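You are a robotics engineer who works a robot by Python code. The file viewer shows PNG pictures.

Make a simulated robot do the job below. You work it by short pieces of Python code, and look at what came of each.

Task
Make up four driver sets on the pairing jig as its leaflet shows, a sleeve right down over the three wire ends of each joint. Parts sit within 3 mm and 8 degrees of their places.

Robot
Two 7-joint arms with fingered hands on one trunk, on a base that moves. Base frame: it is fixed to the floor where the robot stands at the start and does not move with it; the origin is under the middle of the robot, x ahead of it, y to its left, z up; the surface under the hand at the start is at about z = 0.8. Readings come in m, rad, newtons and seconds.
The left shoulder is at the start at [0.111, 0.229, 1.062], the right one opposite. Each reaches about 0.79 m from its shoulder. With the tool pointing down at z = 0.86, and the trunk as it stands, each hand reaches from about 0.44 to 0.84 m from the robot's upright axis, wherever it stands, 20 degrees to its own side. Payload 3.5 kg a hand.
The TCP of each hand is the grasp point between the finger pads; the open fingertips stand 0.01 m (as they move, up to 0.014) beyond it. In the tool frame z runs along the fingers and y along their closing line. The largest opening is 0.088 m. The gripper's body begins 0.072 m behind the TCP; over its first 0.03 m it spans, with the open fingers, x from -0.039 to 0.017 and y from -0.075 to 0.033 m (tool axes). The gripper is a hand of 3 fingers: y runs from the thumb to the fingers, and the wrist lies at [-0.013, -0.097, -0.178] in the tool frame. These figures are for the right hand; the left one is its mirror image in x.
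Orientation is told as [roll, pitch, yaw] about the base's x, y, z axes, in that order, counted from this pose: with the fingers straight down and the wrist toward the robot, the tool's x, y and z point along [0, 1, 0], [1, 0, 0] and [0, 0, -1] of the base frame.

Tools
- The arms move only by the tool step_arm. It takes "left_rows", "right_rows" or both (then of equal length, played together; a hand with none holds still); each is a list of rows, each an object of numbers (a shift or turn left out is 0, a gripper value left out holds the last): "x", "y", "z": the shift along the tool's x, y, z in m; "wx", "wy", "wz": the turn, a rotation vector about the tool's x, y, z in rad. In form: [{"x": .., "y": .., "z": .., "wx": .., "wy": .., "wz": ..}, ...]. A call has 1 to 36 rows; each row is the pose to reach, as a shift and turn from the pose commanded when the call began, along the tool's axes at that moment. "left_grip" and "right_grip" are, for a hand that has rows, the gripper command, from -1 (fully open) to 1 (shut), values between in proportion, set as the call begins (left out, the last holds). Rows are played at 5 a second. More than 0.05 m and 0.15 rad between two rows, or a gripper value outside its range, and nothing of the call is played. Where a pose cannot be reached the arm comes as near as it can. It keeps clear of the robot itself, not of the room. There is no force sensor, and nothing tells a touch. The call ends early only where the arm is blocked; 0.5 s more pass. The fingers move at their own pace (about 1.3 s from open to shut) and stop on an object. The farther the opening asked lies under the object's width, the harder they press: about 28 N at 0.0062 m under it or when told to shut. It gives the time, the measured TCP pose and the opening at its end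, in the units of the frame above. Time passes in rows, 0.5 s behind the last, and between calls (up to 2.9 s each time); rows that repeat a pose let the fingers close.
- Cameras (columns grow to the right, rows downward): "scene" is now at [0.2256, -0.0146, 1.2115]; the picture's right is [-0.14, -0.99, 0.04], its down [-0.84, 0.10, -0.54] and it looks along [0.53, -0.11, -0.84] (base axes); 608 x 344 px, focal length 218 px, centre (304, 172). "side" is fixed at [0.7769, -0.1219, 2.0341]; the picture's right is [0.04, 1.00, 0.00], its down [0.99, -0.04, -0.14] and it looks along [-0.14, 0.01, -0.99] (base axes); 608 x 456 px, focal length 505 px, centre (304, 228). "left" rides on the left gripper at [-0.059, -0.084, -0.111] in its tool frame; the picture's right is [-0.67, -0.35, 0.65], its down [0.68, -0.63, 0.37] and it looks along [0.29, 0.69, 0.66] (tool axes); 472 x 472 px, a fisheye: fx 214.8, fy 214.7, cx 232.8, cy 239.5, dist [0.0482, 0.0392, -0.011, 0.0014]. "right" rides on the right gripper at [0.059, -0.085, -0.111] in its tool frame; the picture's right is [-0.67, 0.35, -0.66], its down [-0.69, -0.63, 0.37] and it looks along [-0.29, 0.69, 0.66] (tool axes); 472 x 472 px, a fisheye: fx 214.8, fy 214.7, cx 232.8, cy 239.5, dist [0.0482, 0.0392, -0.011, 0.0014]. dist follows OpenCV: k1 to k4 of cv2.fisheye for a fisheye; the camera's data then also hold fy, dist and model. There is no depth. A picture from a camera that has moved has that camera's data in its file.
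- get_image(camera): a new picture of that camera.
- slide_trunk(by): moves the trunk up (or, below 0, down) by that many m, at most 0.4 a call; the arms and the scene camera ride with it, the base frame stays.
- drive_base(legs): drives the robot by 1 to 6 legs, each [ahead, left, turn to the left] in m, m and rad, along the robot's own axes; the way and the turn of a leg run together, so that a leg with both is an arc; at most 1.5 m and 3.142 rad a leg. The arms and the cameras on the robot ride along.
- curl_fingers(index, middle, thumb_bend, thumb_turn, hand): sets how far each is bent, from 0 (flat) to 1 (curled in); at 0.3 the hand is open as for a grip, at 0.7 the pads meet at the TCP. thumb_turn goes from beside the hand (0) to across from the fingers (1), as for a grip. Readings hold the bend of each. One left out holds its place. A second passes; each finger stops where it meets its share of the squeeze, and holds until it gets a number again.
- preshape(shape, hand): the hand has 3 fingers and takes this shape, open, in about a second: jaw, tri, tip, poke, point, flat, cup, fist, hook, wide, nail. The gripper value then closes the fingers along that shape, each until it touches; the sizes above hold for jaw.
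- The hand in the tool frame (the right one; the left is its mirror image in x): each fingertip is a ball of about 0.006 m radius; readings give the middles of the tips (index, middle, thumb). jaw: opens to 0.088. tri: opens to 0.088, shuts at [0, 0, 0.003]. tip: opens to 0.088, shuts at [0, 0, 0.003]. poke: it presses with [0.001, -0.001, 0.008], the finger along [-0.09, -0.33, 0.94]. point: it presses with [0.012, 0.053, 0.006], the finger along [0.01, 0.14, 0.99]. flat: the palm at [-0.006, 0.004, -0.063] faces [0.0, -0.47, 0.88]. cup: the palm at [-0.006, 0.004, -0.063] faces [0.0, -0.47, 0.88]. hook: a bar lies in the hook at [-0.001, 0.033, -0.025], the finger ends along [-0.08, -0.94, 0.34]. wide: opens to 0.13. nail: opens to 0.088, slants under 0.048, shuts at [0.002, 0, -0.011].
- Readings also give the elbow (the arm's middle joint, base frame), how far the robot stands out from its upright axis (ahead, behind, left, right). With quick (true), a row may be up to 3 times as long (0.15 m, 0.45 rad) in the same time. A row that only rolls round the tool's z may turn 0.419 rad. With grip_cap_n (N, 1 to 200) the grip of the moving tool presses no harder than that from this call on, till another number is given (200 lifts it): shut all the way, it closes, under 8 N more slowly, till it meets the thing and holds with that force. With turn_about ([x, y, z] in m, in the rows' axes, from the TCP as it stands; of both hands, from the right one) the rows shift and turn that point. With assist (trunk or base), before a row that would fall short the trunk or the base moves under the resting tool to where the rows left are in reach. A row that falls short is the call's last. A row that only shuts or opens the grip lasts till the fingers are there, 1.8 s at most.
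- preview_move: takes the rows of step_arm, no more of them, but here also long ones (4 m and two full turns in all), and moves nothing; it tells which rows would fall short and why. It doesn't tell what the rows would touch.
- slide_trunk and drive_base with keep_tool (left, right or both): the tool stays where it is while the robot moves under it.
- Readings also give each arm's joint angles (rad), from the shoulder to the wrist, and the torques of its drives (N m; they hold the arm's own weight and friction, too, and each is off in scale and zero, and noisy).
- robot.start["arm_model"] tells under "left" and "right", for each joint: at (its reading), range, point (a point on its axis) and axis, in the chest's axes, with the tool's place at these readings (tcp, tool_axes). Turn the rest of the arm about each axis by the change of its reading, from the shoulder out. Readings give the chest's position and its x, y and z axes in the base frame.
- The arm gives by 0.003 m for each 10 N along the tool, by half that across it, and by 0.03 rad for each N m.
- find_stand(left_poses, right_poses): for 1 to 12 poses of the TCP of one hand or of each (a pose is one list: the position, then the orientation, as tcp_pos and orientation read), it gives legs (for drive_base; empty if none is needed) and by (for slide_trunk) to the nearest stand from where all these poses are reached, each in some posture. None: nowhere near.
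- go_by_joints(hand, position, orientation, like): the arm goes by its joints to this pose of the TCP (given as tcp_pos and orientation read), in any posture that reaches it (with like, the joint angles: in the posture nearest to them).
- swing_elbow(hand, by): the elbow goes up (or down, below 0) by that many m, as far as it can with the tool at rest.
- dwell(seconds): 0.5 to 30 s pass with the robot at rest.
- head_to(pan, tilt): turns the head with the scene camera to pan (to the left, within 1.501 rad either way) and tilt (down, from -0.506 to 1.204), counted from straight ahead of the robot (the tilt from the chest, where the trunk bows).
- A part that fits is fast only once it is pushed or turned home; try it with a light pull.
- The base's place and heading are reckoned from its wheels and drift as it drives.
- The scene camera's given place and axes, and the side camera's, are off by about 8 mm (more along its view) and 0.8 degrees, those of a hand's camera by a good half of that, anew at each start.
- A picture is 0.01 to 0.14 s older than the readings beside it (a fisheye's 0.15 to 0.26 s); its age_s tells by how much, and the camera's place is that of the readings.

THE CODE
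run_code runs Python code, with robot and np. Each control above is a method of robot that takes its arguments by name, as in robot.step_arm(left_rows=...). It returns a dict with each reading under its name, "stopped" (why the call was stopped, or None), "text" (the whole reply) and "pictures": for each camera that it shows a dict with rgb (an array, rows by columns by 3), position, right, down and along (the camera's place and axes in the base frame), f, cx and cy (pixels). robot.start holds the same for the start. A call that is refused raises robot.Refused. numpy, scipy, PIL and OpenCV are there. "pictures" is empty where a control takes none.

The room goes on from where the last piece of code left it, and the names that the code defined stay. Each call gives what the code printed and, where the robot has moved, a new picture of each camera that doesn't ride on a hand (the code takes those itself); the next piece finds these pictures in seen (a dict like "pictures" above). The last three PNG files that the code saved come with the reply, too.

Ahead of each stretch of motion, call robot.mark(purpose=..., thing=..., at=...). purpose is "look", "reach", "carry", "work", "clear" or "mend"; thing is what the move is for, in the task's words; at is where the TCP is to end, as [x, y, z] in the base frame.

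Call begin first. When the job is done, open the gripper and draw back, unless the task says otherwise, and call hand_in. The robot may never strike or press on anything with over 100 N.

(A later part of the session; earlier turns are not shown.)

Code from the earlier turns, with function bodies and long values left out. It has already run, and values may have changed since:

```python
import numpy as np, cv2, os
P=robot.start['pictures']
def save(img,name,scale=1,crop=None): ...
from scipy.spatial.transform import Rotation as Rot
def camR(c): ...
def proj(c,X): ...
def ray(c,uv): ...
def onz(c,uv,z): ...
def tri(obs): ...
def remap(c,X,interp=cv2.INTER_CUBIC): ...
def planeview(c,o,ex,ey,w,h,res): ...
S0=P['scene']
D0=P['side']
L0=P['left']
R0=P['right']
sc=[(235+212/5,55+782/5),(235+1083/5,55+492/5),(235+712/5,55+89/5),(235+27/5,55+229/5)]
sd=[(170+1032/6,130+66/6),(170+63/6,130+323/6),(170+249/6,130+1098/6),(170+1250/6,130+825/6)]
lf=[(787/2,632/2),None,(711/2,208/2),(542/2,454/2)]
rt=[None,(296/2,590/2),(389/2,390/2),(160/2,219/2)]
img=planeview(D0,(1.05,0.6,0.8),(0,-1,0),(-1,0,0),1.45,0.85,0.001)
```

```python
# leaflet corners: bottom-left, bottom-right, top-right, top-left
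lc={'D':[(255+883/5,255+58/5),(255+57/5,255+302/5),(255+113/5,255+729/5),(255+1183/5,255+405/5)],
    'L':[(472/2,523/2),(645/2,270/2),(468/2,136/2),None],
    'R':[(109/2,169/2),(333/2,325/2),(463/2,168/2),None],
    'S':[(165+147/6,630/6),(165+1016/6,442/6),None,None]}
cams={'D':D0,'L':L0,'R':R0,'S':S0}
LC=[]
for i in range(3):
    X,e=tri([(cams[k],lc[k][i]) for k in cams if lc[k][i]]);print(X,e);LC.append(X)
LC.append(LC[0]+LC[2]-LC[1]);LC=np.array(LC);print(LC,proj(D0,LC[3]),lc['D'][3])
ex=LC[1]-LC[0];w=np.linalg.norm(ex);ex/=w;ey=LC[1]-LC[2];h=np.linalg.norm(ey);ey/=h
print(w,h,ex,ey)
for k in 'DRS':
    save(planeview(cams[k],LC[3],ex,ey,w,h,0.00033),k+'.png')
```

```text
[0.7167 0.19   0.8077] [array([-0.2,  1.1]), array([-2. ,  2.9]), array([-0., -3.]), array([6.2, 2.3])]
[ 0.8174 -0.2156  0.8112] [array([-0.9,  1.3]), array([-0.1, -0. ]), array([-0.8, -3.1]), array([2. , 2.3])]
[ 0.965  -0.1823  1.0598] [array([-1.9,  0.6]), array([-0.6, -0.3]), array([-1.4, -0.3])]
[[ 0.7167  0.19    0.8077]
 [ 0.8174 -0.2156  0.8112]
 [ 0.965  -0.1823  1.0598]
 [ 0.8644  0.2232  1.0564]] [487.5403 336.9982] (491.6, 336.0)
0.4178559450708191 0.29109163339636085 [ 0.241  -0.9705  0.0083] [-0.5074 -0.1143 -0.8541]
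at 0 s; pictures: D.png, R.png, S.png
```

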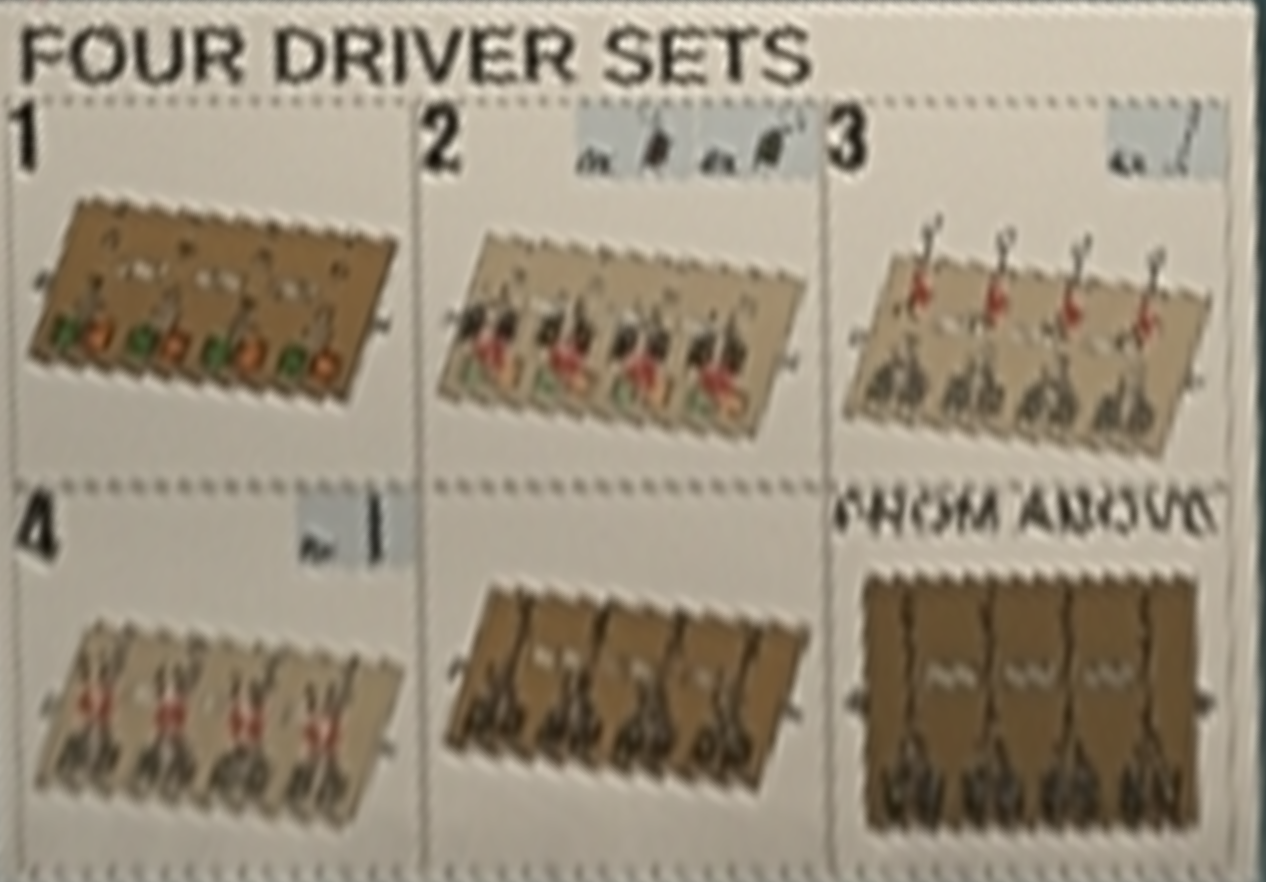

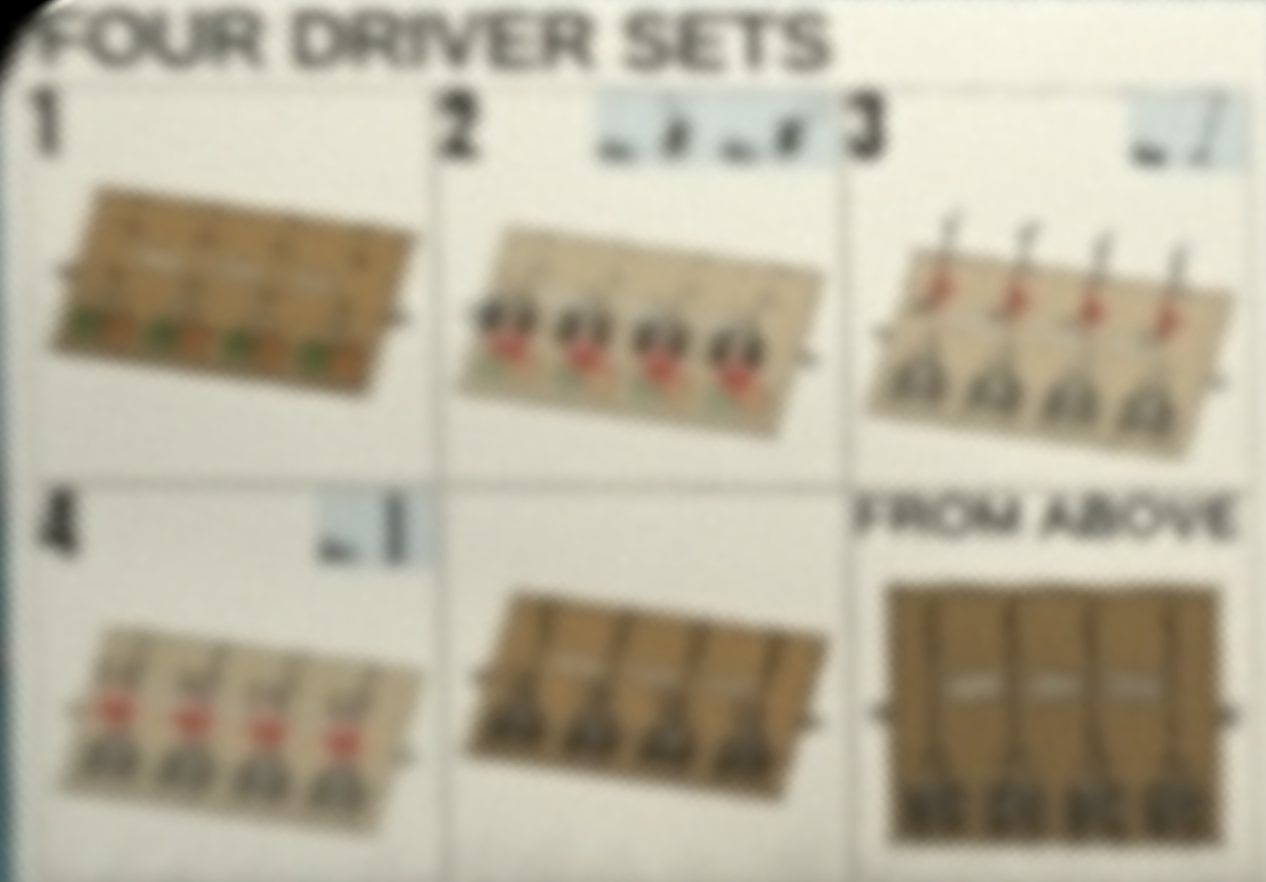

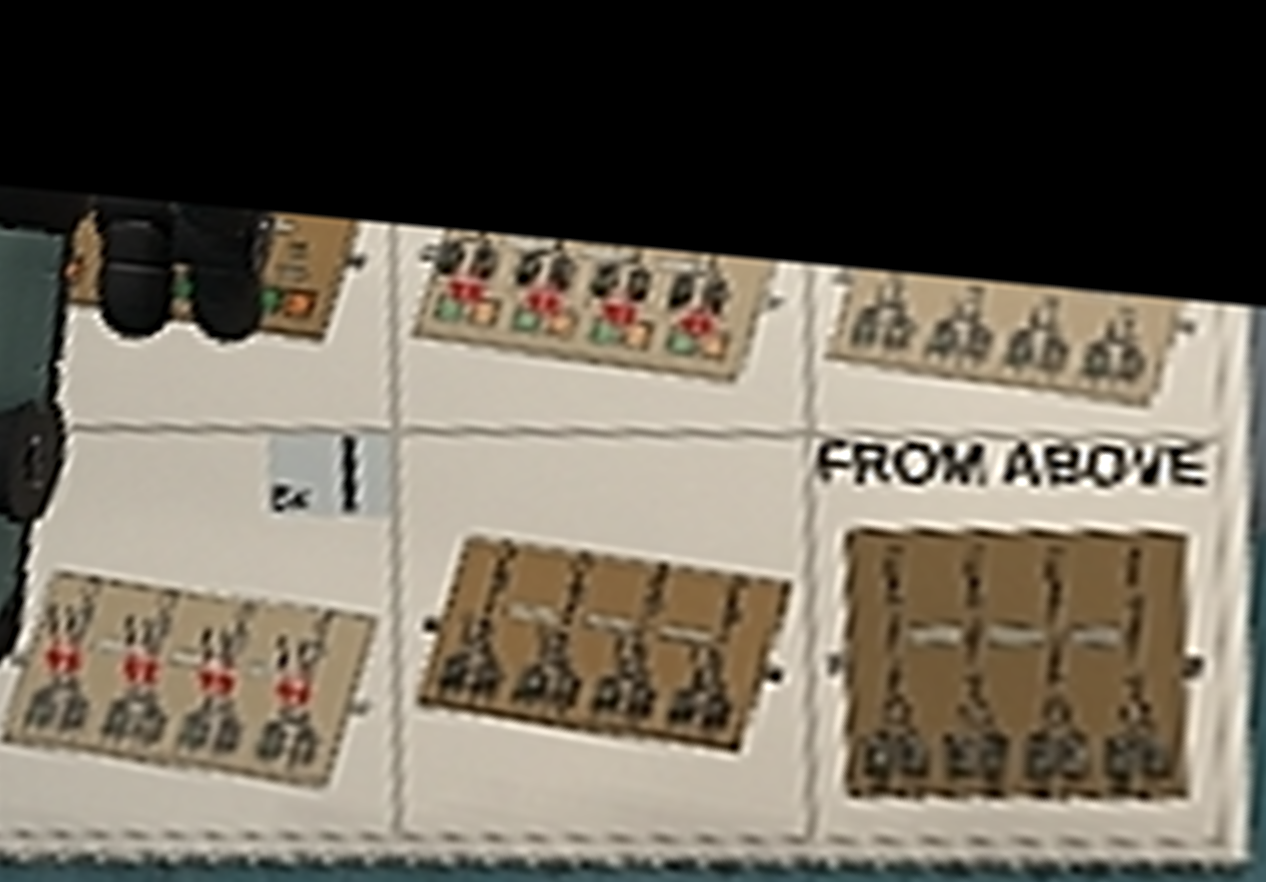

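```python
AM=robot.start['arm_model']
R0t=np.array([[0,1,0],[1,0,0],[0,0,-1]],float).T
def ori2R(o): return Rot.from_euler('xyz',o).as_matrix()@R0t
def R2ori(R): return Rot.from_matrix(R@R0t.T).as_euler('xyz')
def rotv(a,t):
    K=np.array([[0,-a[2],a[1]],[a[2],0,-a[0]],[-a[1],a[0],0]]);return np.eye(3)+np.sin(t)*K+(1-np.cos(t))*K@K
MD={}
for h in ('left','right'):
    m=AM[h];ax=np.array(m['axis']);ax/=np.linalg.norm(ax,axis=1,keepdims=True)
    u,s,vt=np.linalg.svd(np.array(m['tool_axes']).T)
    MD[h]=dict(at=np.array(m['at']),rng=np.array(m['range']),pt=np.array(m['point']),ax=ax,tcp=np.array(m['tcp']),R=u@vt)
def fk(h,q,full=False):
    m=MD[h];R=np.eye(3);t=np.zeros(3);pts=[];axs=[]
    for i in range(7):
        p=R@m['pt'][i]+t;a=R@m['ax'][i];pts.append(p);axs.append(a)
        Ri=rotv(a,q[i]-m['at'][i]);R=Ri@R;t=Ri@(t-p)+p
    T=R@m['tcp']+t;RR=R@m['R']
    return (T,RR,np.array(pts),np.array(axs)) if full else (T,RR)
def ik(h,p,R,q0,it=60):
    m=MD[h];q=np.array(q0,float);lo=m['rng'][:,0]+0.03;hi=m['rng'][:,1]-0.03
    for k in range(it):
        T,RR,pts,axs=fk(h,q,True)
        e=np.r_[p-T,0.25*Rot.from_matrix(R@RR.T).as_rotvec()]
        if np.linalg.norm(e)<3e-4: return q,True
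        J=np.vstack([np.cross(axs,T-pts).T,0.25*axs.T])
        dq=J.T@np.linalg.solve(J@J.T+1e-4*np.eye(6),e)
        bad=((q<=lo+1e-6)&(dq<0))|((q>=hi-1e-6)&(dq>0))
        if bad.any():
            J[:,bad]=0;dq=J.T@np.linalg.solve(J@J.T+1e-4*np.eye(6),e)
        dq*=min(1,0.4/np.abs(dq).max())
        q=np.clip(q+dq,lo,hi)
    return q,False
st=robot.start
for h in ('left','right'):
    T,RR,pts,axs=fk(h,MD[h]['at'],True)
    print(h,[round(float(np.degrees(np.arccos(axs[i]@axs[i+1]))),1) for i in range(6)],np.linalg.norm(np.diff(pts,axis=0),axis=1))
    print((pts-T)@RR, axs@RR)
import inspect
print([a for a in dir(robot) if not a.startswith('_')])
for yaw in [-2.4,-1.9,-1.35,0,1.0,1.8,2.4,3.1]:
    r=robot.find_stand(left_poses=[[0.43,0.0,0.84,0,0,yaw]]); print(yaw,r['text'])
```

```text
left [90.0, 90.0, 90.0, 90.0, 60.0, 60.0] [0.0674 0.0904 0.2127 0.096  0.1943 0.055 ]
[[ 0.1243 -0.3617  0.0631]
 [ 0.1803 -0.3442  0.0301]
 [ 0.22   -0.2983 -0.0369]
 [ 0.2878 -0.1774 -0.1983]
 [ 0.2003 -0.1387 -0.2065]
 [ 0.0127 -0.0968 -0.1778]
 [ 0.0127 -0.0637 -0.1339]] [[-0.9553 -0.0844  0.2832]
 [-0.1099 -0.7882 -0.6055]
 [-0.4391 -0.508   0.741 ]
 [ 0.2588  0.7184  0.6458]
 [ 0.9654 -0.2152 -0.1474]
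 [ 0.3208 -0.9434  0.0847]
 [-0.     -0.6019 -0.7986]]
right [90.0, 90.0, 90.0, 90.0, 60.0, 60.0] [0.0674 0.0904 0.2127 0.0959 0.1944 0.055 ]
[[ 0.2273 -0.3104  0.1106]
 [ 0.1628 -0.2913  0.1065]
 [ 0.103  -0.3237  0.0471]
 [-0.0385 -0.3733 -0.1038]
 [-0.043  -0.2857 -0.1425]
 [-0.0127 -0.0969 -0.1778]
 [-0.0127 -0.0638 -0.1338]] [[-0.9553  0.0836 -0.2837]
 [-0.2555 -0.7168  0.6488]
 [-0.6622 -0.3593 -0.6576]
 [ 0.7462 -0.2362 -0.6224]
 [ 0.1557  0.9709 -0.1818]
 [-0.7414  0.6584  0.1301]
 [-0.      0.6018  0.7986]]
['Refused', 'start']
-2.4 legs: []
by: 0.0
-1.9 legs: []
by: 0.0
-1.35 legs: []
by: 0.0
0 legs: []
by: 0.0
1.0 legs: []
by: 0.0
1.8 legs: []
by: 0.0
2.4 legs: []
by: -0.1
3.1 legs: []
by: -0.1
at 0 s; pictures: scene, side
```

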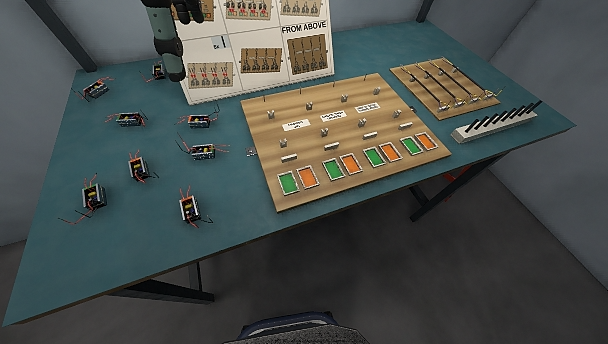

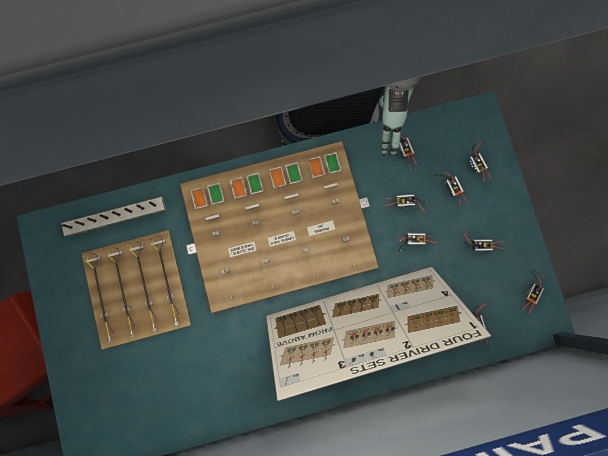

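```python
CMD={h:[np.array(st[h+'_tcp_pos']),ori2R([0,0,0])] for h in ('left','right')}
def Rz(y): return ori2R([0,0,y])
def mkrows(h,poses,base=None):
    p0,R0_=base or CMD[h];rows=[]
    for p,R in poses:
        d=R0_.T@(np.asarray(p)-p0);w=Rot.from_matrix(R0_.T@R).as_rotvec()
        rows.append(dict(x=float(d[0]),y=float(d[1]),z=float(d[2]),wx=float(w[0]),wy=float(w[1]),wz=float(w[2])))
    return rows
def prev(h,poses):
    r=robot.preview_move(**{h+'_rows':mkrows(h,poses)});return r['text']
for sgn in (-1,1):
    print(prev('left',[([0.5,0.2,0.9],Rz(sgn*a)) for a in np.arange(0,5,0.25)]))
    print(prev('right',[([0.45,-0.2,0.9],Rz(sgn*a)) for a in np.arange(0,5,0.25)]))
```

```text
left hand would fall short: row 11, 12, 13, 14, 15, 16, 17, 18, 19, 20 (row 11: joint 5 at its end (1 is at the shoulder); short by 0.001 m and 0.244 rad; another posture of the arm reaches the last pose; with assist the robot looks for a place from which the rows are in reach)
left fingertips at the last pose, as now bent (base frame): [[0.505, 0.25, 0.901], [0.491, 0.251, 0.9], [0.496, 0.151, 0.902]]
right hand would fall short: row 7, 8, 9, 10, 11, 12, 13, 14, 15, 16, 17 (row 7: joint 3, 7 at its end (1 is at the shoulder); short by 0.001 m and 0.105 rad; another posture of the arm reaches the last pose; with assist the robot looks for a place from which the rows are in reach)
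right fingertips at the last pose, as now bent (base frame): [[0.444, -0.15, 0.9], [0.458, -0.149, 0.899], [0.445, -0.249, 0.901]]
left hand would fall short: row 8, 9, 10, 11, 12, 13, 14, 15, 16, 17 (row 8: joint 3, 7 at its end (1 is at the shoulder); short by 0.002 m and 0.157 rad; another posture of the arm reaches the last pose; with assist the robot looks for a place from which the rows are in reach)
left fingertips at the last pose, as now bent (base frame): [[0.495, 0.152, 0.901], [0.509, 0.151, 0.9], [0.496, 0.251, 0.902]]
right hand would fall short: row 11, 12, 13, 14, 15, 16, 17, 18, 19, 20 (row 11: joint 5 at its end (1 is at the shoulder); short by 0.002 m and 0.192 rad; another posture of the arm reaches the last pose; with assist the robot looks for a place from which the rows are in reach)
right fingertips at the last pose, as now bent (base frame): [[0.454, -0.248, 0.9], [0.44, -0.249, 0.899], [0.445, -0.149, 0.901]]
at 0 s; pictures: scene, side
```

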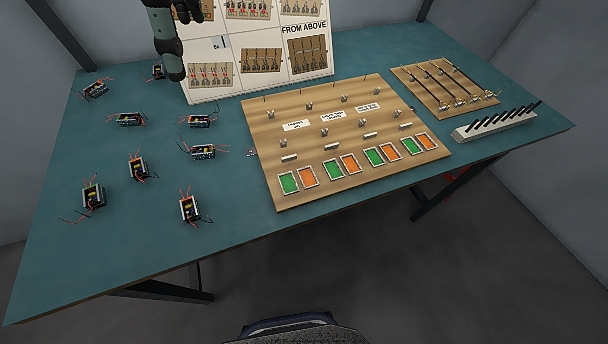

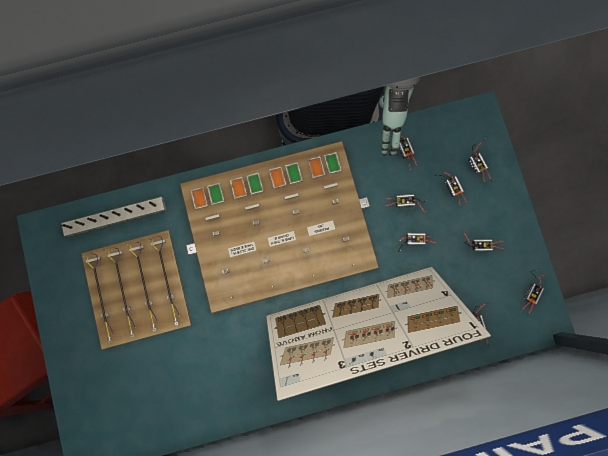

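```python
from scipy.ndimage import map_coordinates, gaussian_filter
def jig_axes(th): return np.array([np.cos(th),np.sin(th),0]),np.array([-np.sin(th),np.cos(th),0])
th0=np.radians(12.9);eu,ev=jig_axes(th0)
JC=np.array([0.598,-0.1785,0.812])
def jview(c,z,u0,u1,v0,v1,res,org=None,th=None):
    org=JC if org is None else org; a,b=jig_axes(th0 if th is None else th)
    o=np.array([org[0],org[1],z])+a*u1+b*v1
    return planeview(c,o,-b,-a,v1-v0,u1-u0,res)
ims=[jview(cams[k],0.812,-0.18,0.18,-0.24,0.24,0.0006) for k in 'DSLR']
save(np.vstack([np.hstack(ims[:2]),np.hstack(ims[2:])]),'a.png')
```

```text
at 0 s; pictures: a.png
```

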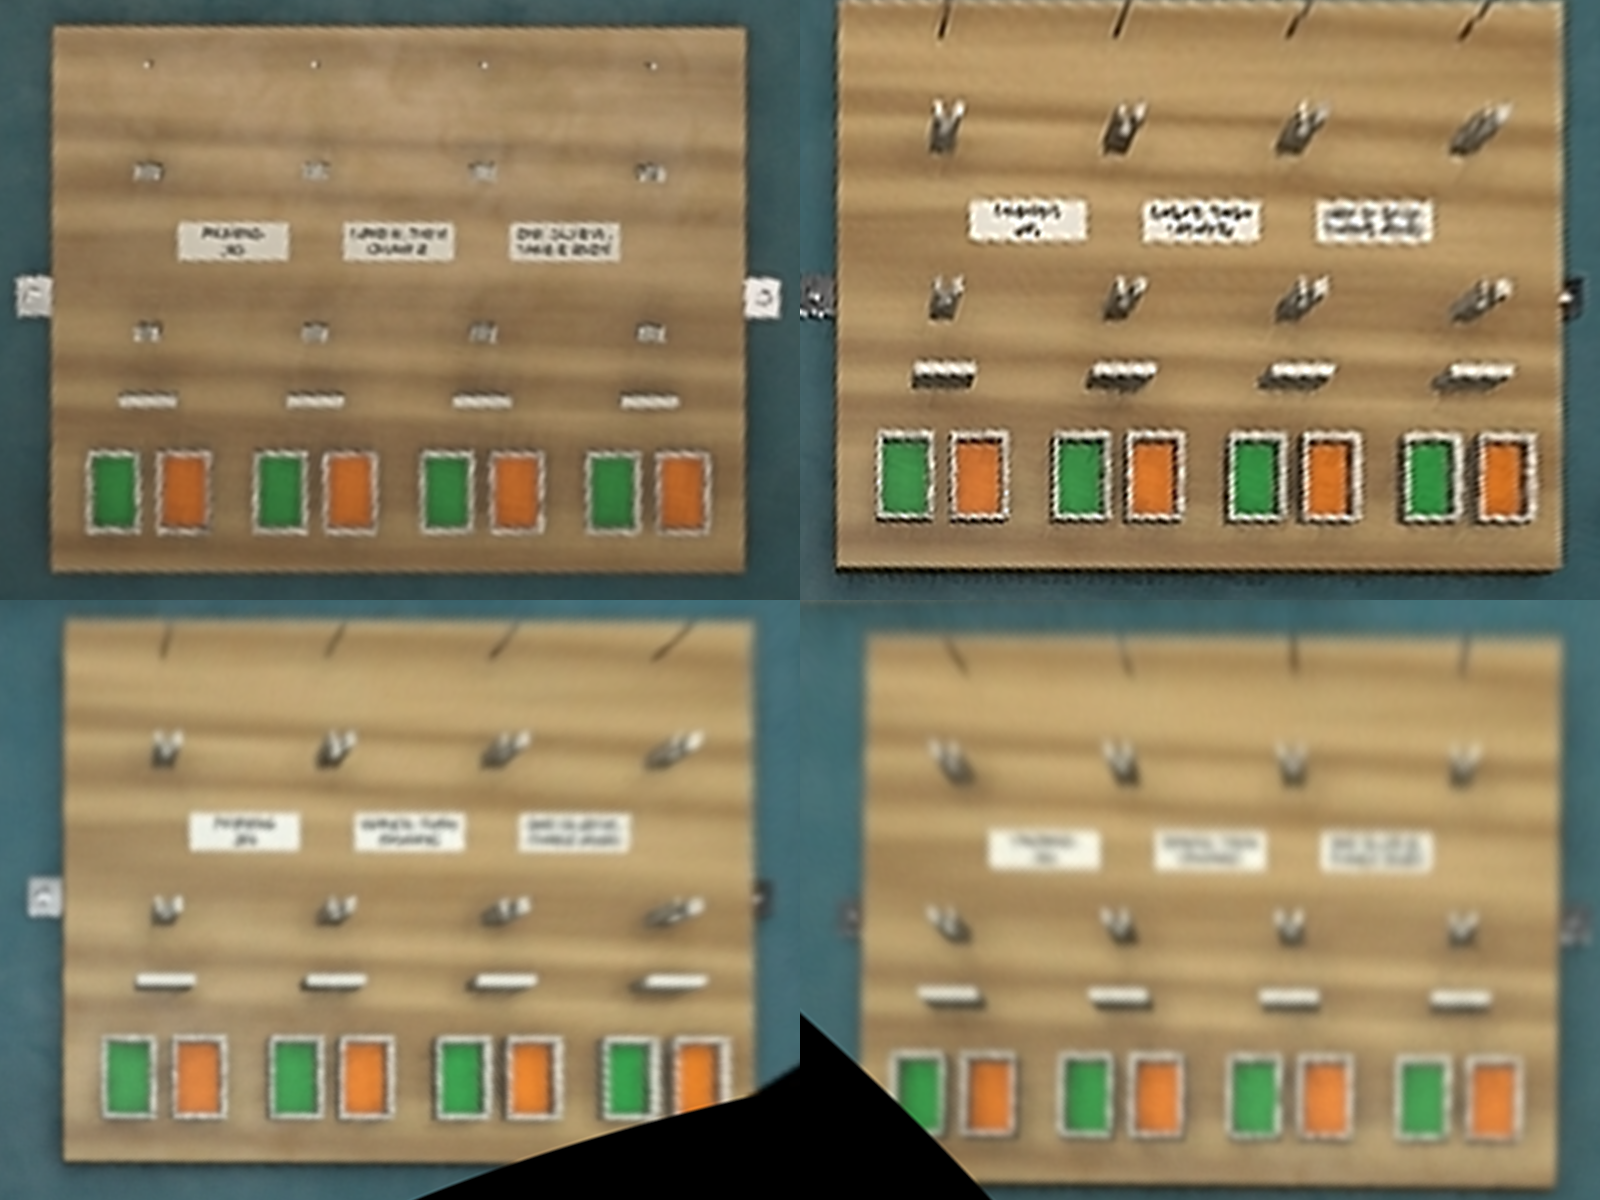

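```python
def sdp(x,y): return np.array([370+x/6,120+y/6])
# centre, colour end, wire end
dd={'D1':('O',(222,165),(240,212),(205,118)),'D2':('G',(215,483),(163,486),(268,481)),'D3':('O',(279,712),(332,713),(226,711)),
'D4':('O',(511,395),(534,440),(488,349)),'D5':('G',(652,256),(678,300),(627,211)),'D6':('G',(678,751),(735,751),(625,751)),'D7':('O',(991,1042),(967,1087),(1016,996))}
DR={}
for k,(col,c,a,b) in dd.items():
    X=onz(D0,sdp(*c),0.826);d=onz(D0,sdp(*b),0.826)-onz(D0,sdp(*a),0.826)
    DR[k]=(col,X,np.arctan2(d[1],d[0]))
    print(k,col,X,'uv',X@eu,X@ev,'head J',np.degrees(np.arctan2(d[1],d[0])-th0),np.linalg.norm(d))
X,e=tri([(S0,(50+646/6,55+85/6)),(R0,(128/2,112/2))]);print(X,e)
print(onz(S0,np.array([50+646/6,55+85/6]),0.838), onz(S0,np.array([50+893/6,55+380/6]),0.838),onz(S0,np.array([50+265/6,55+193/6]),0.838))
print(onz(D0,sdp(668,1175),0.826),onz(D0,sdp(690,1238),0.826))
print('JC',JC@eu,JC@ev)
save(L0['rgb'],'a.png',6,(150,230,350,420))
```

```text
D1 O [0.4193 0.1473 0.826 ] uv 0.4416383591968728 0.04998088836844198 head J -176.83356787131004 0.042105855582327635
D2 G [0.5521 0.1353 0.826 ] uv 0.5684131459057565 0.008650998481821583 head J 77.53734943972947 0.04270135111611906
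D3 O [0.6465 0.1546 0.826 ] uv 0.6647101141470122 0.006372551913072848 head J -106.32085017083854 0.04253461800743219
D4 O [0.5207 0.2583 0.826 ] uv 0.5651737197766228 0.1355368791720288 head J -170.82415688895043 0.04157679916838568
D5 G [0.4649 0.3208 0.826 ] uv 0.5248309106939526 0.20891112475616253 head J -168.2156454015319 0.04210466072672992
D6 G [0.6687 0.3132 0.826 ] uv 0.7217694402055561 0.1560446373465607 head J -105.2321520126437 0.04407903233326858
D7 O [0.7891 0.4266 0.826 ] uv 0.8643889653435338 0.23966684545838818 head J 133.5579672697562 0.041730188958889344
[0.792  0.2666 0.8547] [array([4.3, 6.3]), array([ 1.8, -5. ])]
[0.8492 0.2971 0.838 ] [0.6401 0.1628 0.838 ] [0.7805 0.4365 0.838 ]
[0.8356 0.2944 0.826 ] [0.8602 0.3008 0.826 ]
JC 0.5430570484183957 -0.307498442537682
at 0 s; pictures: a.png
```

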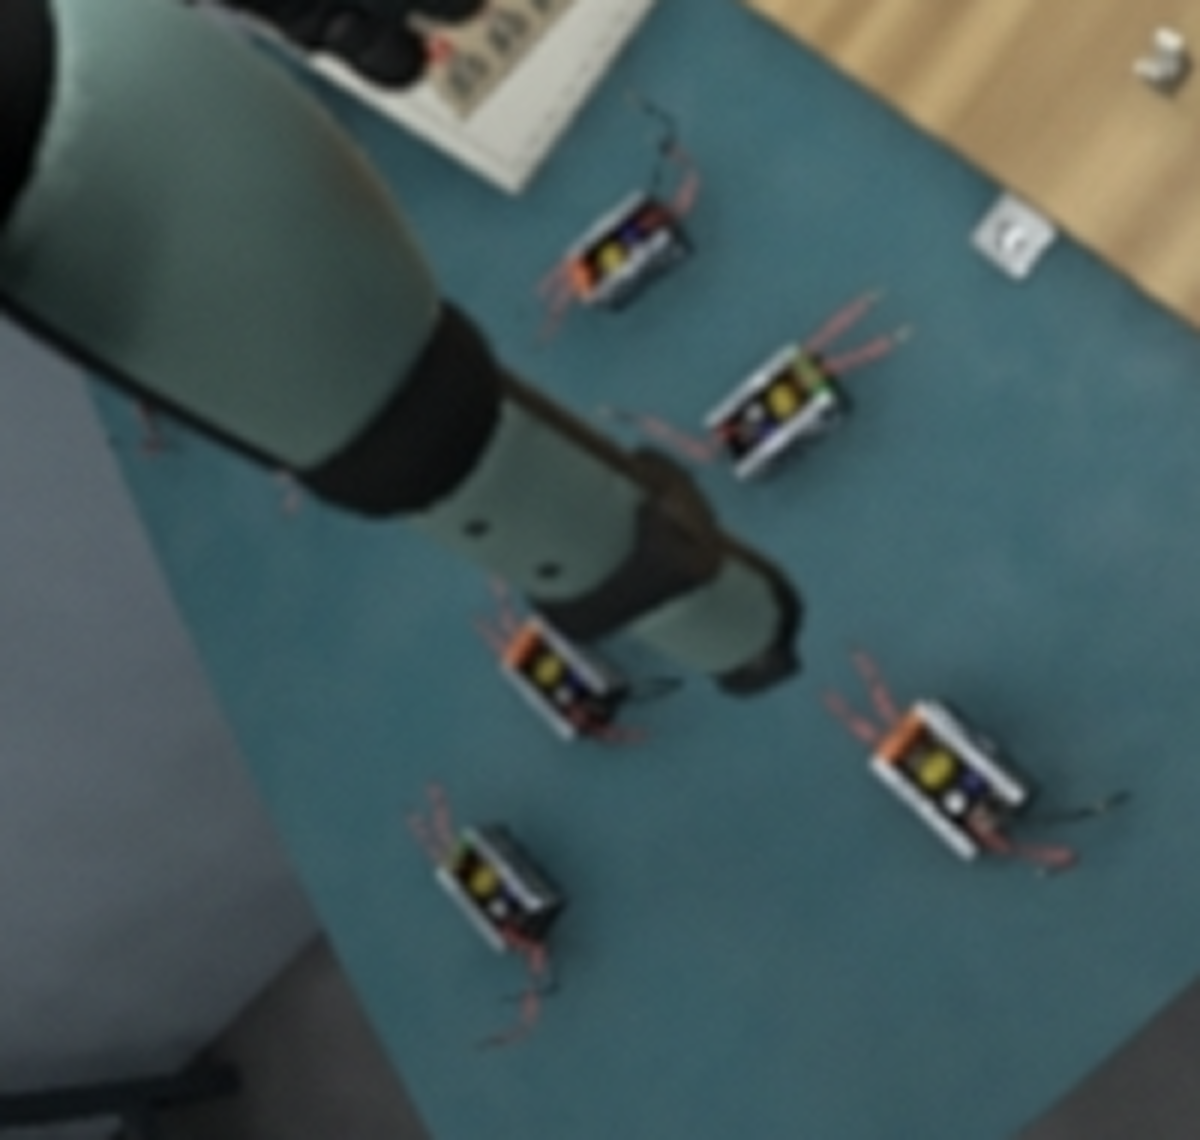

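```python
DR['D8']=('G',np.array([0.852,0.286,0.826]),np.radians(194))
NEST={}
for i in range(4):
    for c,s in (('G',1),('O',-1)):
        NEST[c+str(i+1)]=(-0.116,0.15-0.1*i+s*0.021)
def nestW(k): return JC+eu*NEST[k][0]+ev*NEST[k][1]
base_now=np.array([-0.004,0,-0.001])
def rz3(a): return Rot.from_euler('z',a).as_matrix()
def equiv(p,yaw,b):
    q=rz3(-b[2])@(np.asarray(p)-np.r_[b[0],b[1],0])
    return rz3(base_now[2])@q+np.r_[base_now[:2],0], yaw-b[2]+base_now[2]
def feas(h,p,yaw,b,z=0.822):
    q,y=equiv(np.r_[p[:2],z],yaw,b)
    s=np.array([0.5,0.15 if h=='left' else -0.15,0.92])
    poses=[(s+(q+[0,0,0.08]-s)*t,Rz(y*t)) for t in np.linspace(0,1,6)]+[(q,Rz(y))]
    t=prev(h,poses);return 'fall short' not in t,t
def bJ(u,v,dth=0): X=eu*u+ev*v;return np.array([X[0],X[1],th0+dth])
import time
t0=time.time()
vs=np.arange(-0.45,0.31,0.05)
print('           ',' '.join('%3d'%round(v*100) for v in vs))
for ub in (0.0,0.06):
  print('u',ub)
  for h,k,yj in [('left','D1',93),('left','D1',-87),('left','D2',-12),('right','D3',-16),('left','D3',-16),('left','D4',99),('left','D5',102),('left','D6',-15),('right','D6',-15),('left','D7',44),('left','D8',-89),('left','G1',-90),('left','G1',90),('right','G1',90),('right','G1',-90)]:
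    p=DR[k][1] if k in DR else nestW(k)
    print(h[0],k,'%5d'%yj,' ',' '.join('  X' if feas(h,p,th0+np.radians(yj),bJ(ub,v))[0] else '  .' for v in vs))
print(time.time()-t0)
```

```text
-45 -40 -35 -30 -25 -20 -15 -10  -5   0   5  10  15  20  25  30
u 0.0
l D1    93     X   .   .   .   .   .   .   .   .   .   .   .   .   .   .   .
l D1   -87     .   X   X   X   X   X   X   X   X   X   X   X   X   X   X   X
l D2   -12     X   X   X   X   X   X   X   X   X   X   X   X   X   X   .   .
r D3   -16     .   .   .   .   .   .   .   .   .   .   X   X   X   X   X   X
l D3   -16     X   X   X   X   X   X   X   X   X   X   X   X   X   .   .   .
l D4    99     X   X   X   X   X   X   X   X   X   X   .   .   .   .   .   .
l D5   102     X   X   X   X   X   X   .   .   .   .   .   .   .   .   .   .
l D6   -15     .   .   .   X   X   X   X   X   X   X   X   X   X   X   X   .
r D6   -15     .   .   .   .   .   .   .   .   .   .   .   X   X   X   X   X
l D7    44     .   .   .   .   .   .   .   .   .   .   .   .   .   .   .   .
l D8   -89     .   .   .   .   .   .   .   .   .   .   .   .   .   .   .   .
l G1   -90     X   X   X   X   X   X   X   X   X   X   X   X   X   .   .   .
l G1    90     .   .   .   .   .   .   .   .   .   .   .   .   .   .   .   .
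r G1    90     .   .   .   .   .   X   X   X   X   X   X   X   X   X   X   X
r G1   -90     .   .   .   .   .   .   .   .   .   .   .   .   .   .   .   X
u 0.06
l D1    93     X   .   .   .   .   .   .   .   .   .   .   .   .   .   .   .
l D1   -87     .   X   X   X   X   X   X   X   X   X   X   X   X   X   X   X
l D2   -12     X   X   X   X   X   X   X   X   X   X   X   X   X   X   X   .
r D3   -16     .   .   .   .   .   .   .   .   .   .   X   X   X   X   X   X
l D3   -16     X   X   X   X   X   X   X   X   X   X   X   X   X   X   .   .
l D4    99     X   X   X   X   .   .   .   .   .   .   .   .   .   .   .   .
l D5   102     X   X   X   X   .   .   .   .   .   .   .   .   .   .   .   .
l D6   -15     .   X   X   X   X   X   X   X   X   X   X   X   X   X   X   X
r D6   -15     .   .   .   .   .   .   .   .   .   .   .   .   X   X   X   X
l D7    44     .   .   .   .   .   .   .   .   .   .   .   .   .   .   .   .
l D8   -89     .   .   .   .   .   .   .   .   .   .   .   .   .   .   .   .
l G1   -90     X   X   X   X   X   X   X   X   X   X   X   X   X   .   .   .
l G1    90     .   .   .   .   .   .   .   .   .   .   .   .   .   .   .   .
r G1    90     .   .   .   .   X   X   X   X   X   X   X   X   X   X   X   X
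r G1   -90     .   .   .   .   .   .   .   .   .   .   .   .   .   .   .   X
177.81183242797852
at 0 s; pictures: scene, side
```

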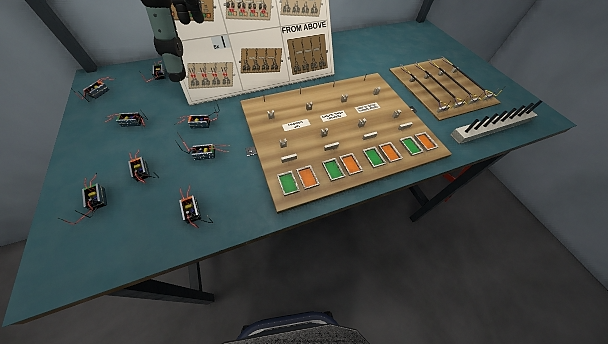

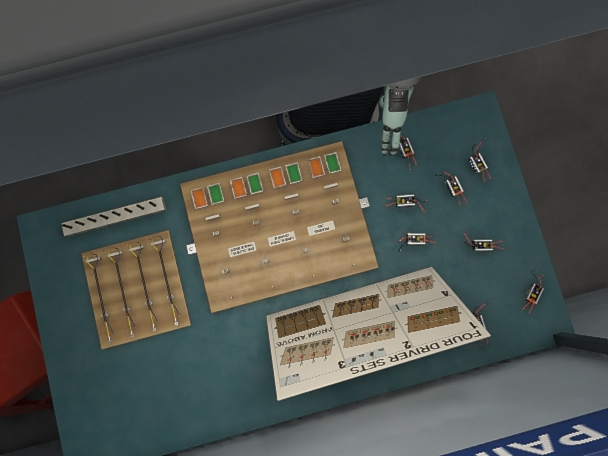

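```python
for p,y in [(DR['D7'][1],th0+np.radians(44)),(DR['D7'][1],th0+np.radians(-136)),(DR['D8'][1],th0+np.radians(-89))]:
    print(robot.find_stand(left_poses=[[p[0],p[1],0.82,0,0,y]])['text'])
CH=[np.array(st['chest position']),np.array(st['chest axes']).T]
# analytic-ish: all solutions by random starts
rng=np.random.default_rng(0)
def sols(h,p,R,n=30,ch=CH):
    pc=ch[1].T@(np.asarray(p)-ch[0]);Rc=ch[1].T@R;out=[]
    for i in range(n):
        q0=rng.uniform(MD[h]['rng'][:,0],MD[h]['rng'][:,1])
        q,ok=ik(h,pc,Rc,q0,40)
        if ok:
            el=ch[1]@fk(h,q,True)[2][3]+ch[0];out.append((q,el))
    return out
for yaw in (-170,-90,0,90,130):
    print('yaw',yaw)
    for q,el in sorted(sols('left',[0.5,0.25,0.84],Rz(np.radians(yaw)),25),key=lambda a:(a[0][5]>0,a[1][2])): print('  ',np.round(q,2),np.round(el,2))
```

```text
legs: [[0.15, 0.075, 0.0]]
by: 0.0
legs: [[0.225, 0.075, 0.0], [0.0, 0.0, -0.262]]
by: 0.0
legs: [[0.225, 0.075, 0.0], [0.0, 0.0, -0.262]]
by: 0.0
yaw -170
   [ 2.13 -0.2   2.15  1.44 -1.1  -2.46 -2.82] [0.38 0.08 1.07]
   [ 1.98 -0.26  1.9   1.44 -0.04  2.83 -1.97] [0.38 0.07 1.03]
   [ 1.98 -0.26  1.9   1.44 -0.04  2.83 -1.97] [0.38 0.07 1.03]
   [ 1.98 -0.26  1.9   1.44 -0.04  2.83 -1.97] [0.38 0.07 1.03]
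   [ 1.98 -0.26  1.9   1.44 -0.04  2.83 -1.97] [0.38 0.07 1.03]
   [ 1.98 -0.26  1.91  1.44 -0.04  2.82 -1.96] [0.38 0.07 1.03]
   [ 2.   -0.26  1.93  1.44  0.    2.76 -1.9 ] [0.38 0.07 1.04]
   [ 1.56  1.08 -1.22  1.44 -2.01  2.46 -0.  ] [0.36 0.42 1.04]
   [ 1.61  1.09 -1.29  1.44 -1.93  2.4   0.02] [0.36 0.42 1.05]
   [ 2.31 -0.02  2.54  1.42  0.13  2.08 -1.18] [0.38 0.1  1.13]
   [ 2.09  1.04 -2.09  1.44 -1.27  1.92  0.04] [0.37 0.38 1.14]
   [ 2.28  0.91 -2.46  1.43 -0.96  1.77 -0.08] [0.37 0.34 1.18]
yaw -90
code6:31: RuntimeWarning: divide by zero encountered in scalar divide
  dq*=min(1,0.4/np.abs(dq).max())
   [ 0.82  0.76  0.04  1.77  2.41 -2.42  0.04] [0.28 0.42 0.86]
   [ 1.85  1.49 -1.77  1.8   2.72 -1.06 -1.  ] [0.28 0.48 1.12]
   [ 2.07  1.46 -2.06  1.8   2.83 -0.98 -1.13] [0.28 0.47 1.14]
   [ 0.82  0.66  0.13  1.77 -2.83  2.64  1.15] [0.29 0.39 0.84]
   [ 1.31  1.45 -1.05  1.8  -1.34  1.29  1.7 ] [0.27 0.5  1.05]
   [ 2.04 -0.17  2.02  1.8   0.55  2.83 -0.87] [0.39 0.09 1.05]
   [-1.12  2.39  1.15  1.62 -0.81  1.07  1.43] [0.27 0.46 1.13]
   [ 2.03  1.47 -2.01  1.8  -0.86  1.    1.5 ] [0.28 0.47 1.14]
   [ 2.03  1.47 -2.01  1.8  -0.86  1.    1.5 ] [0.28 0.47 1.14]
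   [-0.9   2.45  0.84  1.63 -0.57  1.01  1.3 ] [0.28 0.44 1.15]
   [ 2.38  0.14  2.54  1.78  0.84  1.91 -0.25] [0.38 0.14 1.17]
   [-0.76  2.54  0.61  1.64 -0.35  0.98  1.16] [0.28 0.42 1.18]
yaw 0
   [ 0.69  0.35  0.14  2.29  1.5  -2.76  1.46] [0.26 0.32 0.78]
   [ 0.68  0.4   0.11  2.29  1.5  -2.71  1.47] [0.26 0.33 0.78]
   [ 0.88 -0.25  0.53  2.3   0.87 -2.74  0.7 ] [0.27 0.15 0.79]
   [ 0.92 -0.3   0.58  2.3   0.76 -2.68  0.57] [0.27 0.13 0.8 ]
   [ 0.97 -0.37  0.65  2.3   0.63 -2.6   0.42] [0.27 0.11 0.81]
   [ 0.98 -0.37  0.66  2.3   0.62 -2.59  0.41] [0.27 0.11 0.81]
   [ 0.67  0.67 -0.02  2.28  1.49 -2.43  1.52] [0.25 0.4  0.82]
   [ 0.72  1.02 -0.23  2.29  1.46 -2.06  1.57] [0.25 0.47 0.89]
   [-1.12  2.28  1.25  2.17  1.27 -1.08  1.71] [0.25 0.48 1.13]
   [ 2.24  1.5  -2.18  2.32  1.14 -1.03  1.85] [0.27 0.47 1.16]
   [ 2.3   1.48 -2.26  2.31  1.12 -1.    1.87] [0.27 0.47 1.17]
   [ 2.48  1.39 -2.48  2.3   1.05 -0.89  1.95] [0.28 0.45 1.2 ]
   [ 0.86 -0.21  0.49  2.3   1.65  2.78  1.48] [0.27 0.16 0.79]
   [ 0.87 -0.22  0.5   2.3   1.64  2.77  1.48] [0.27 0.15 0.79]
   [ 0.67  0.72 -0.05  2.28  2.83  2.38  2.87] [0.25 0.41 0.83]
   [ 0.91  1.34 -0.56  2.3  -2.75  1.68 -2.53] [0.25 0.5  0.99]
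   [-1.05  2.29  1.18  2.17 -2.44  1.06 -1.99] [0.25 0.47 1.14]
   [-1.    2.3   1.12  2.18 -2.43  1.04 -1.97] [0.25 0.47 1.14]
   [ 2.5   1.37 -2.52  2.3  -2.56  0.87 -1.63] [0.28 0.44 1.2 ]
   [ 2.51  1.37 -2.53  2.3  -2.56  0.86 -1.62] [0.28 0.44 1.2 ]
yaw 90
   [ 1.02 -0.36  0.37  1.92 -0.15 -2.78  2.03] [0.28 0.1  0.82]
   [ 1.02 -0.37  0.38  1.92 -0.19 -2.75  1.99] [0.28 0.1  0.82]
   [ 1.02 -0.37  0.38  1.92 -0.2  -2.75  1.99] [0.28 0.1  0.82]
   [ 1.02 -0.37  0.38  1.92 -0.2  -2.74  1.99] [0.28 0.1  0.82]
   [ 1.64  1.08 -1.33  1.95  2.61 -2.83 -2.26] [0.37 0.41 1.05]
   [ 1.64  1.08 -1.33  1.95  2.61 -2.83 -2.26] [0.37 0.41 1.05]
   [ 2.35  0.94 -2.26  1.94  2.24 -1.72 -2.97] [0.36 0.34 1.2 ]
   [ 2.36  0.94 -2.27  1.94  2.24 -1.72 -2.97] [0.36 0.34 1.2 ]
   [ 1.01 -0.35  0.35  1.92  0.5   2.83  2.68] [0.28 0.1  0.82]
   [ 1.01 -0.35  0.35  1.92  0.51  2.83  2.68] [0.28 0.1  0.82]
   [ 1.98  1.09 -1.76  1.95 -2.43  2.24 -1.14] [0.37 0.39 1.12]
yaw 130
   [ 1.9   1.02 -1.67  1.66  2.77 -2.44 -2.09] [0.38 0.38 1.1 ]
   [ 1.95  1.01 -1.75  1.66  2.75 -2.35 -2.16] [0.38 0.38 1.11]
   [ 2.42 -0.33  2.52  1.64 -2.03 -1.52  2.27] [0.33 0.02 1.12]
   [ 2.34  0.83 -2.36  1.65  2.75 -1.8  -2.65] [0.37 0.31 1.19]
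   [ 1.78  1.02 -1.5   1.66 -2.49  2.65 -0.97] [0.38 0.39 1.08]
   [ 1.85  1.02 -1.6   1.66 -2.34  2.52 -0.87] [0.38 0.38 1.09]
   [ 1.96  1.01 -1.76  1.66 -2.14  2.34 -0.77] [0.38 0.38 1.11]
   [ 2.42 -0.34  2.51  1.64  0.22  1.53 -1.77] [0.33 0.02 1.12]
   [ 2.42 -0.34  2.52  1.64  0.22  1.53 -1.77] [0.33 0.02 1.12]
at 0 s; pictures: scene, side
```

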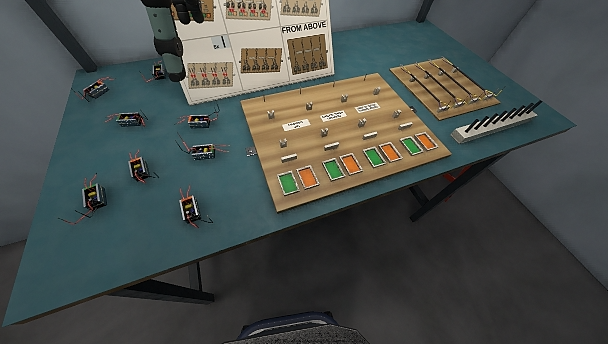

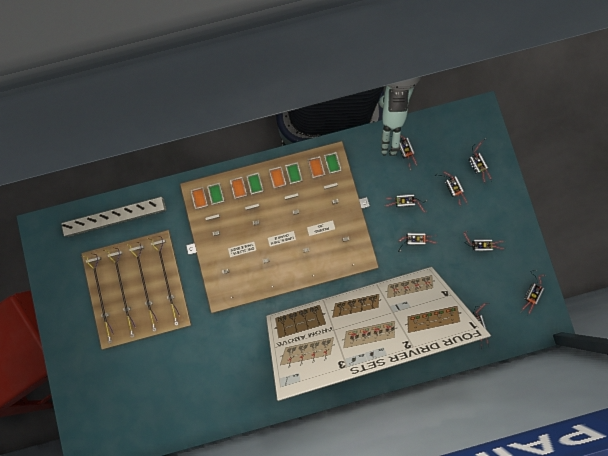

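```python
from scipy.spatial.transform import Slerp
import warnings,pickle; warnings.filterwarnings('ignore')
LAST=dict(st); LOG=[]; STAND=0
def upd(r):
    for k,v in r.items():
        if k not in('pictures','text'): LAST[k]=v
    LOG.append({k:v for k,v in r.items() if k!='pictures'})
    if r.get('stopped'): print('STOPPED:',r['stopped'])
    return r
def tcp(h): return np.array(LAST[h+'_tcp_pos'],float),ori2R(LAST[h+'_orientation'])
def base(): return np.array(LAST['robot x, y, heading'],float)
def drive_to(b,**kw):
    global STAND
    b0=base();d=(rz3(-b0[2])@np.r_[np.array(b[:2])-b0[:2],0])[:2];t=b[2]-b0[2]
    V=np.eye(2) if abs(t)<1e-6 else np.array([[np.sin(t)/t,-(1-np.cos(t))/t],[(1-np.cos(t))/t,np.sin(t)/t]])
    a=np.linalg.solve(V,d)
    r=upd(robot.drive_base(legs=[[float(a[0]),float(a[1]),float(t)]],**kw));STAND+=1
    b1=base();Rb=rz3(b1[2]-b0[2])
    for h in CMD:
        CMD[h]=[Rb@(CMD[h][0]-np.r_[b0[:2],0])+np.r_[b1[:2],0],Rb@CMD[h][1]]
    return r
PICS=[]
def snap(cam,tag=''):
    c=dict(robot.get_image(camera=cam)['pictures'][cam]);c.update(cam=cam,stand=STAND,tag=tag,id=len(PICS),state=dict(LAST));PICS.append(c);return c
for k in ('side','scene','left','right'):
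    c=dict(P[k]);c.update(cam=k,stand=0,tag='start',id=len(PICS),state=dict(LAST));PICS.append(c)
robot.mark(purpose='reach',thing='green driver',at=[0.552,0.135,0.885])
r=drive_to(bJ(0.0,0.125));print(r['text'])
for h in CMD: print(CMD[h][0],R2ori(CMD[h][1]))
for k in ('scene','left','right'): snap(k,'standB')
```

```text
t: 1.9
left_tcp_pos: [0.4122, 0.2656, 1.0906]
left_orientation: [0.003, 0.001, 0.221]
left_opening: 0.0876
left_shape: jaw
left_bend: [0.3, 0.3, 0.3, 0.97]
left_fingertips: [[-0.0055, 0.0489, 0.0022], [0.0087, 0.05, 0.003], [-0.0003, -0.0503, 0.0015]]
left_joint angles: [2.758, 1.037, -1.74, 2.007, 2.244, -1.574, 1.95]
left_joint torques: [9.81, 0.92, 3.84, -4.18, -0.26, -0.25, -0.08]
left_elbow: [0.1727, 0.508, 1.2868]
right_tcp_pos: [0.4617, -0.1847, 1.1376]
right_orientation: [0.002, 0.0, 0.221]
right_opening: 0.0877
right_shape: jaw
right_bend: [0.3, 0.3, 0.3, 0.97]
right_fingertips: [[0.0048, 0.0496, 0.0021], [-0.0091, 0.0497, 0.0038], [0.0001, -0.0506, 0.0016]]
right_joint angles: [1.042, 2.532, -0.438, 1.909, 2.719, -1.316, 0.545]
right_joint torques: [1.74, 7.09, 4.56, -6.15, 0.01, 0.25, 0.0]
right_elbow: [0.1023, -0.3037, 1.2453]
trunk travel left (down, up): [-0.125, 0.33]
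robot x, y, heading: [-0.0236, 0.1183, 0.22]
stands out: [0.523, 0.26, 0.399, 0.51]
chest position: [0.0329, 0.1303, 1.0386]
chest axes: [[0.9354, 0.2105, -0.2841], [-0.2192, 0.9757, 0.0012], [0.2774, 0.0612, 0.9588]]
head pan, tilt: [-0.147, 0.712]
[0.4175 0.2667 1.0888] [0.    0.    0.221]
[ 0.4667 -0.1831  1.137 ] [0.    0.    0.221]
at 2 s; pictures: scene, side
```

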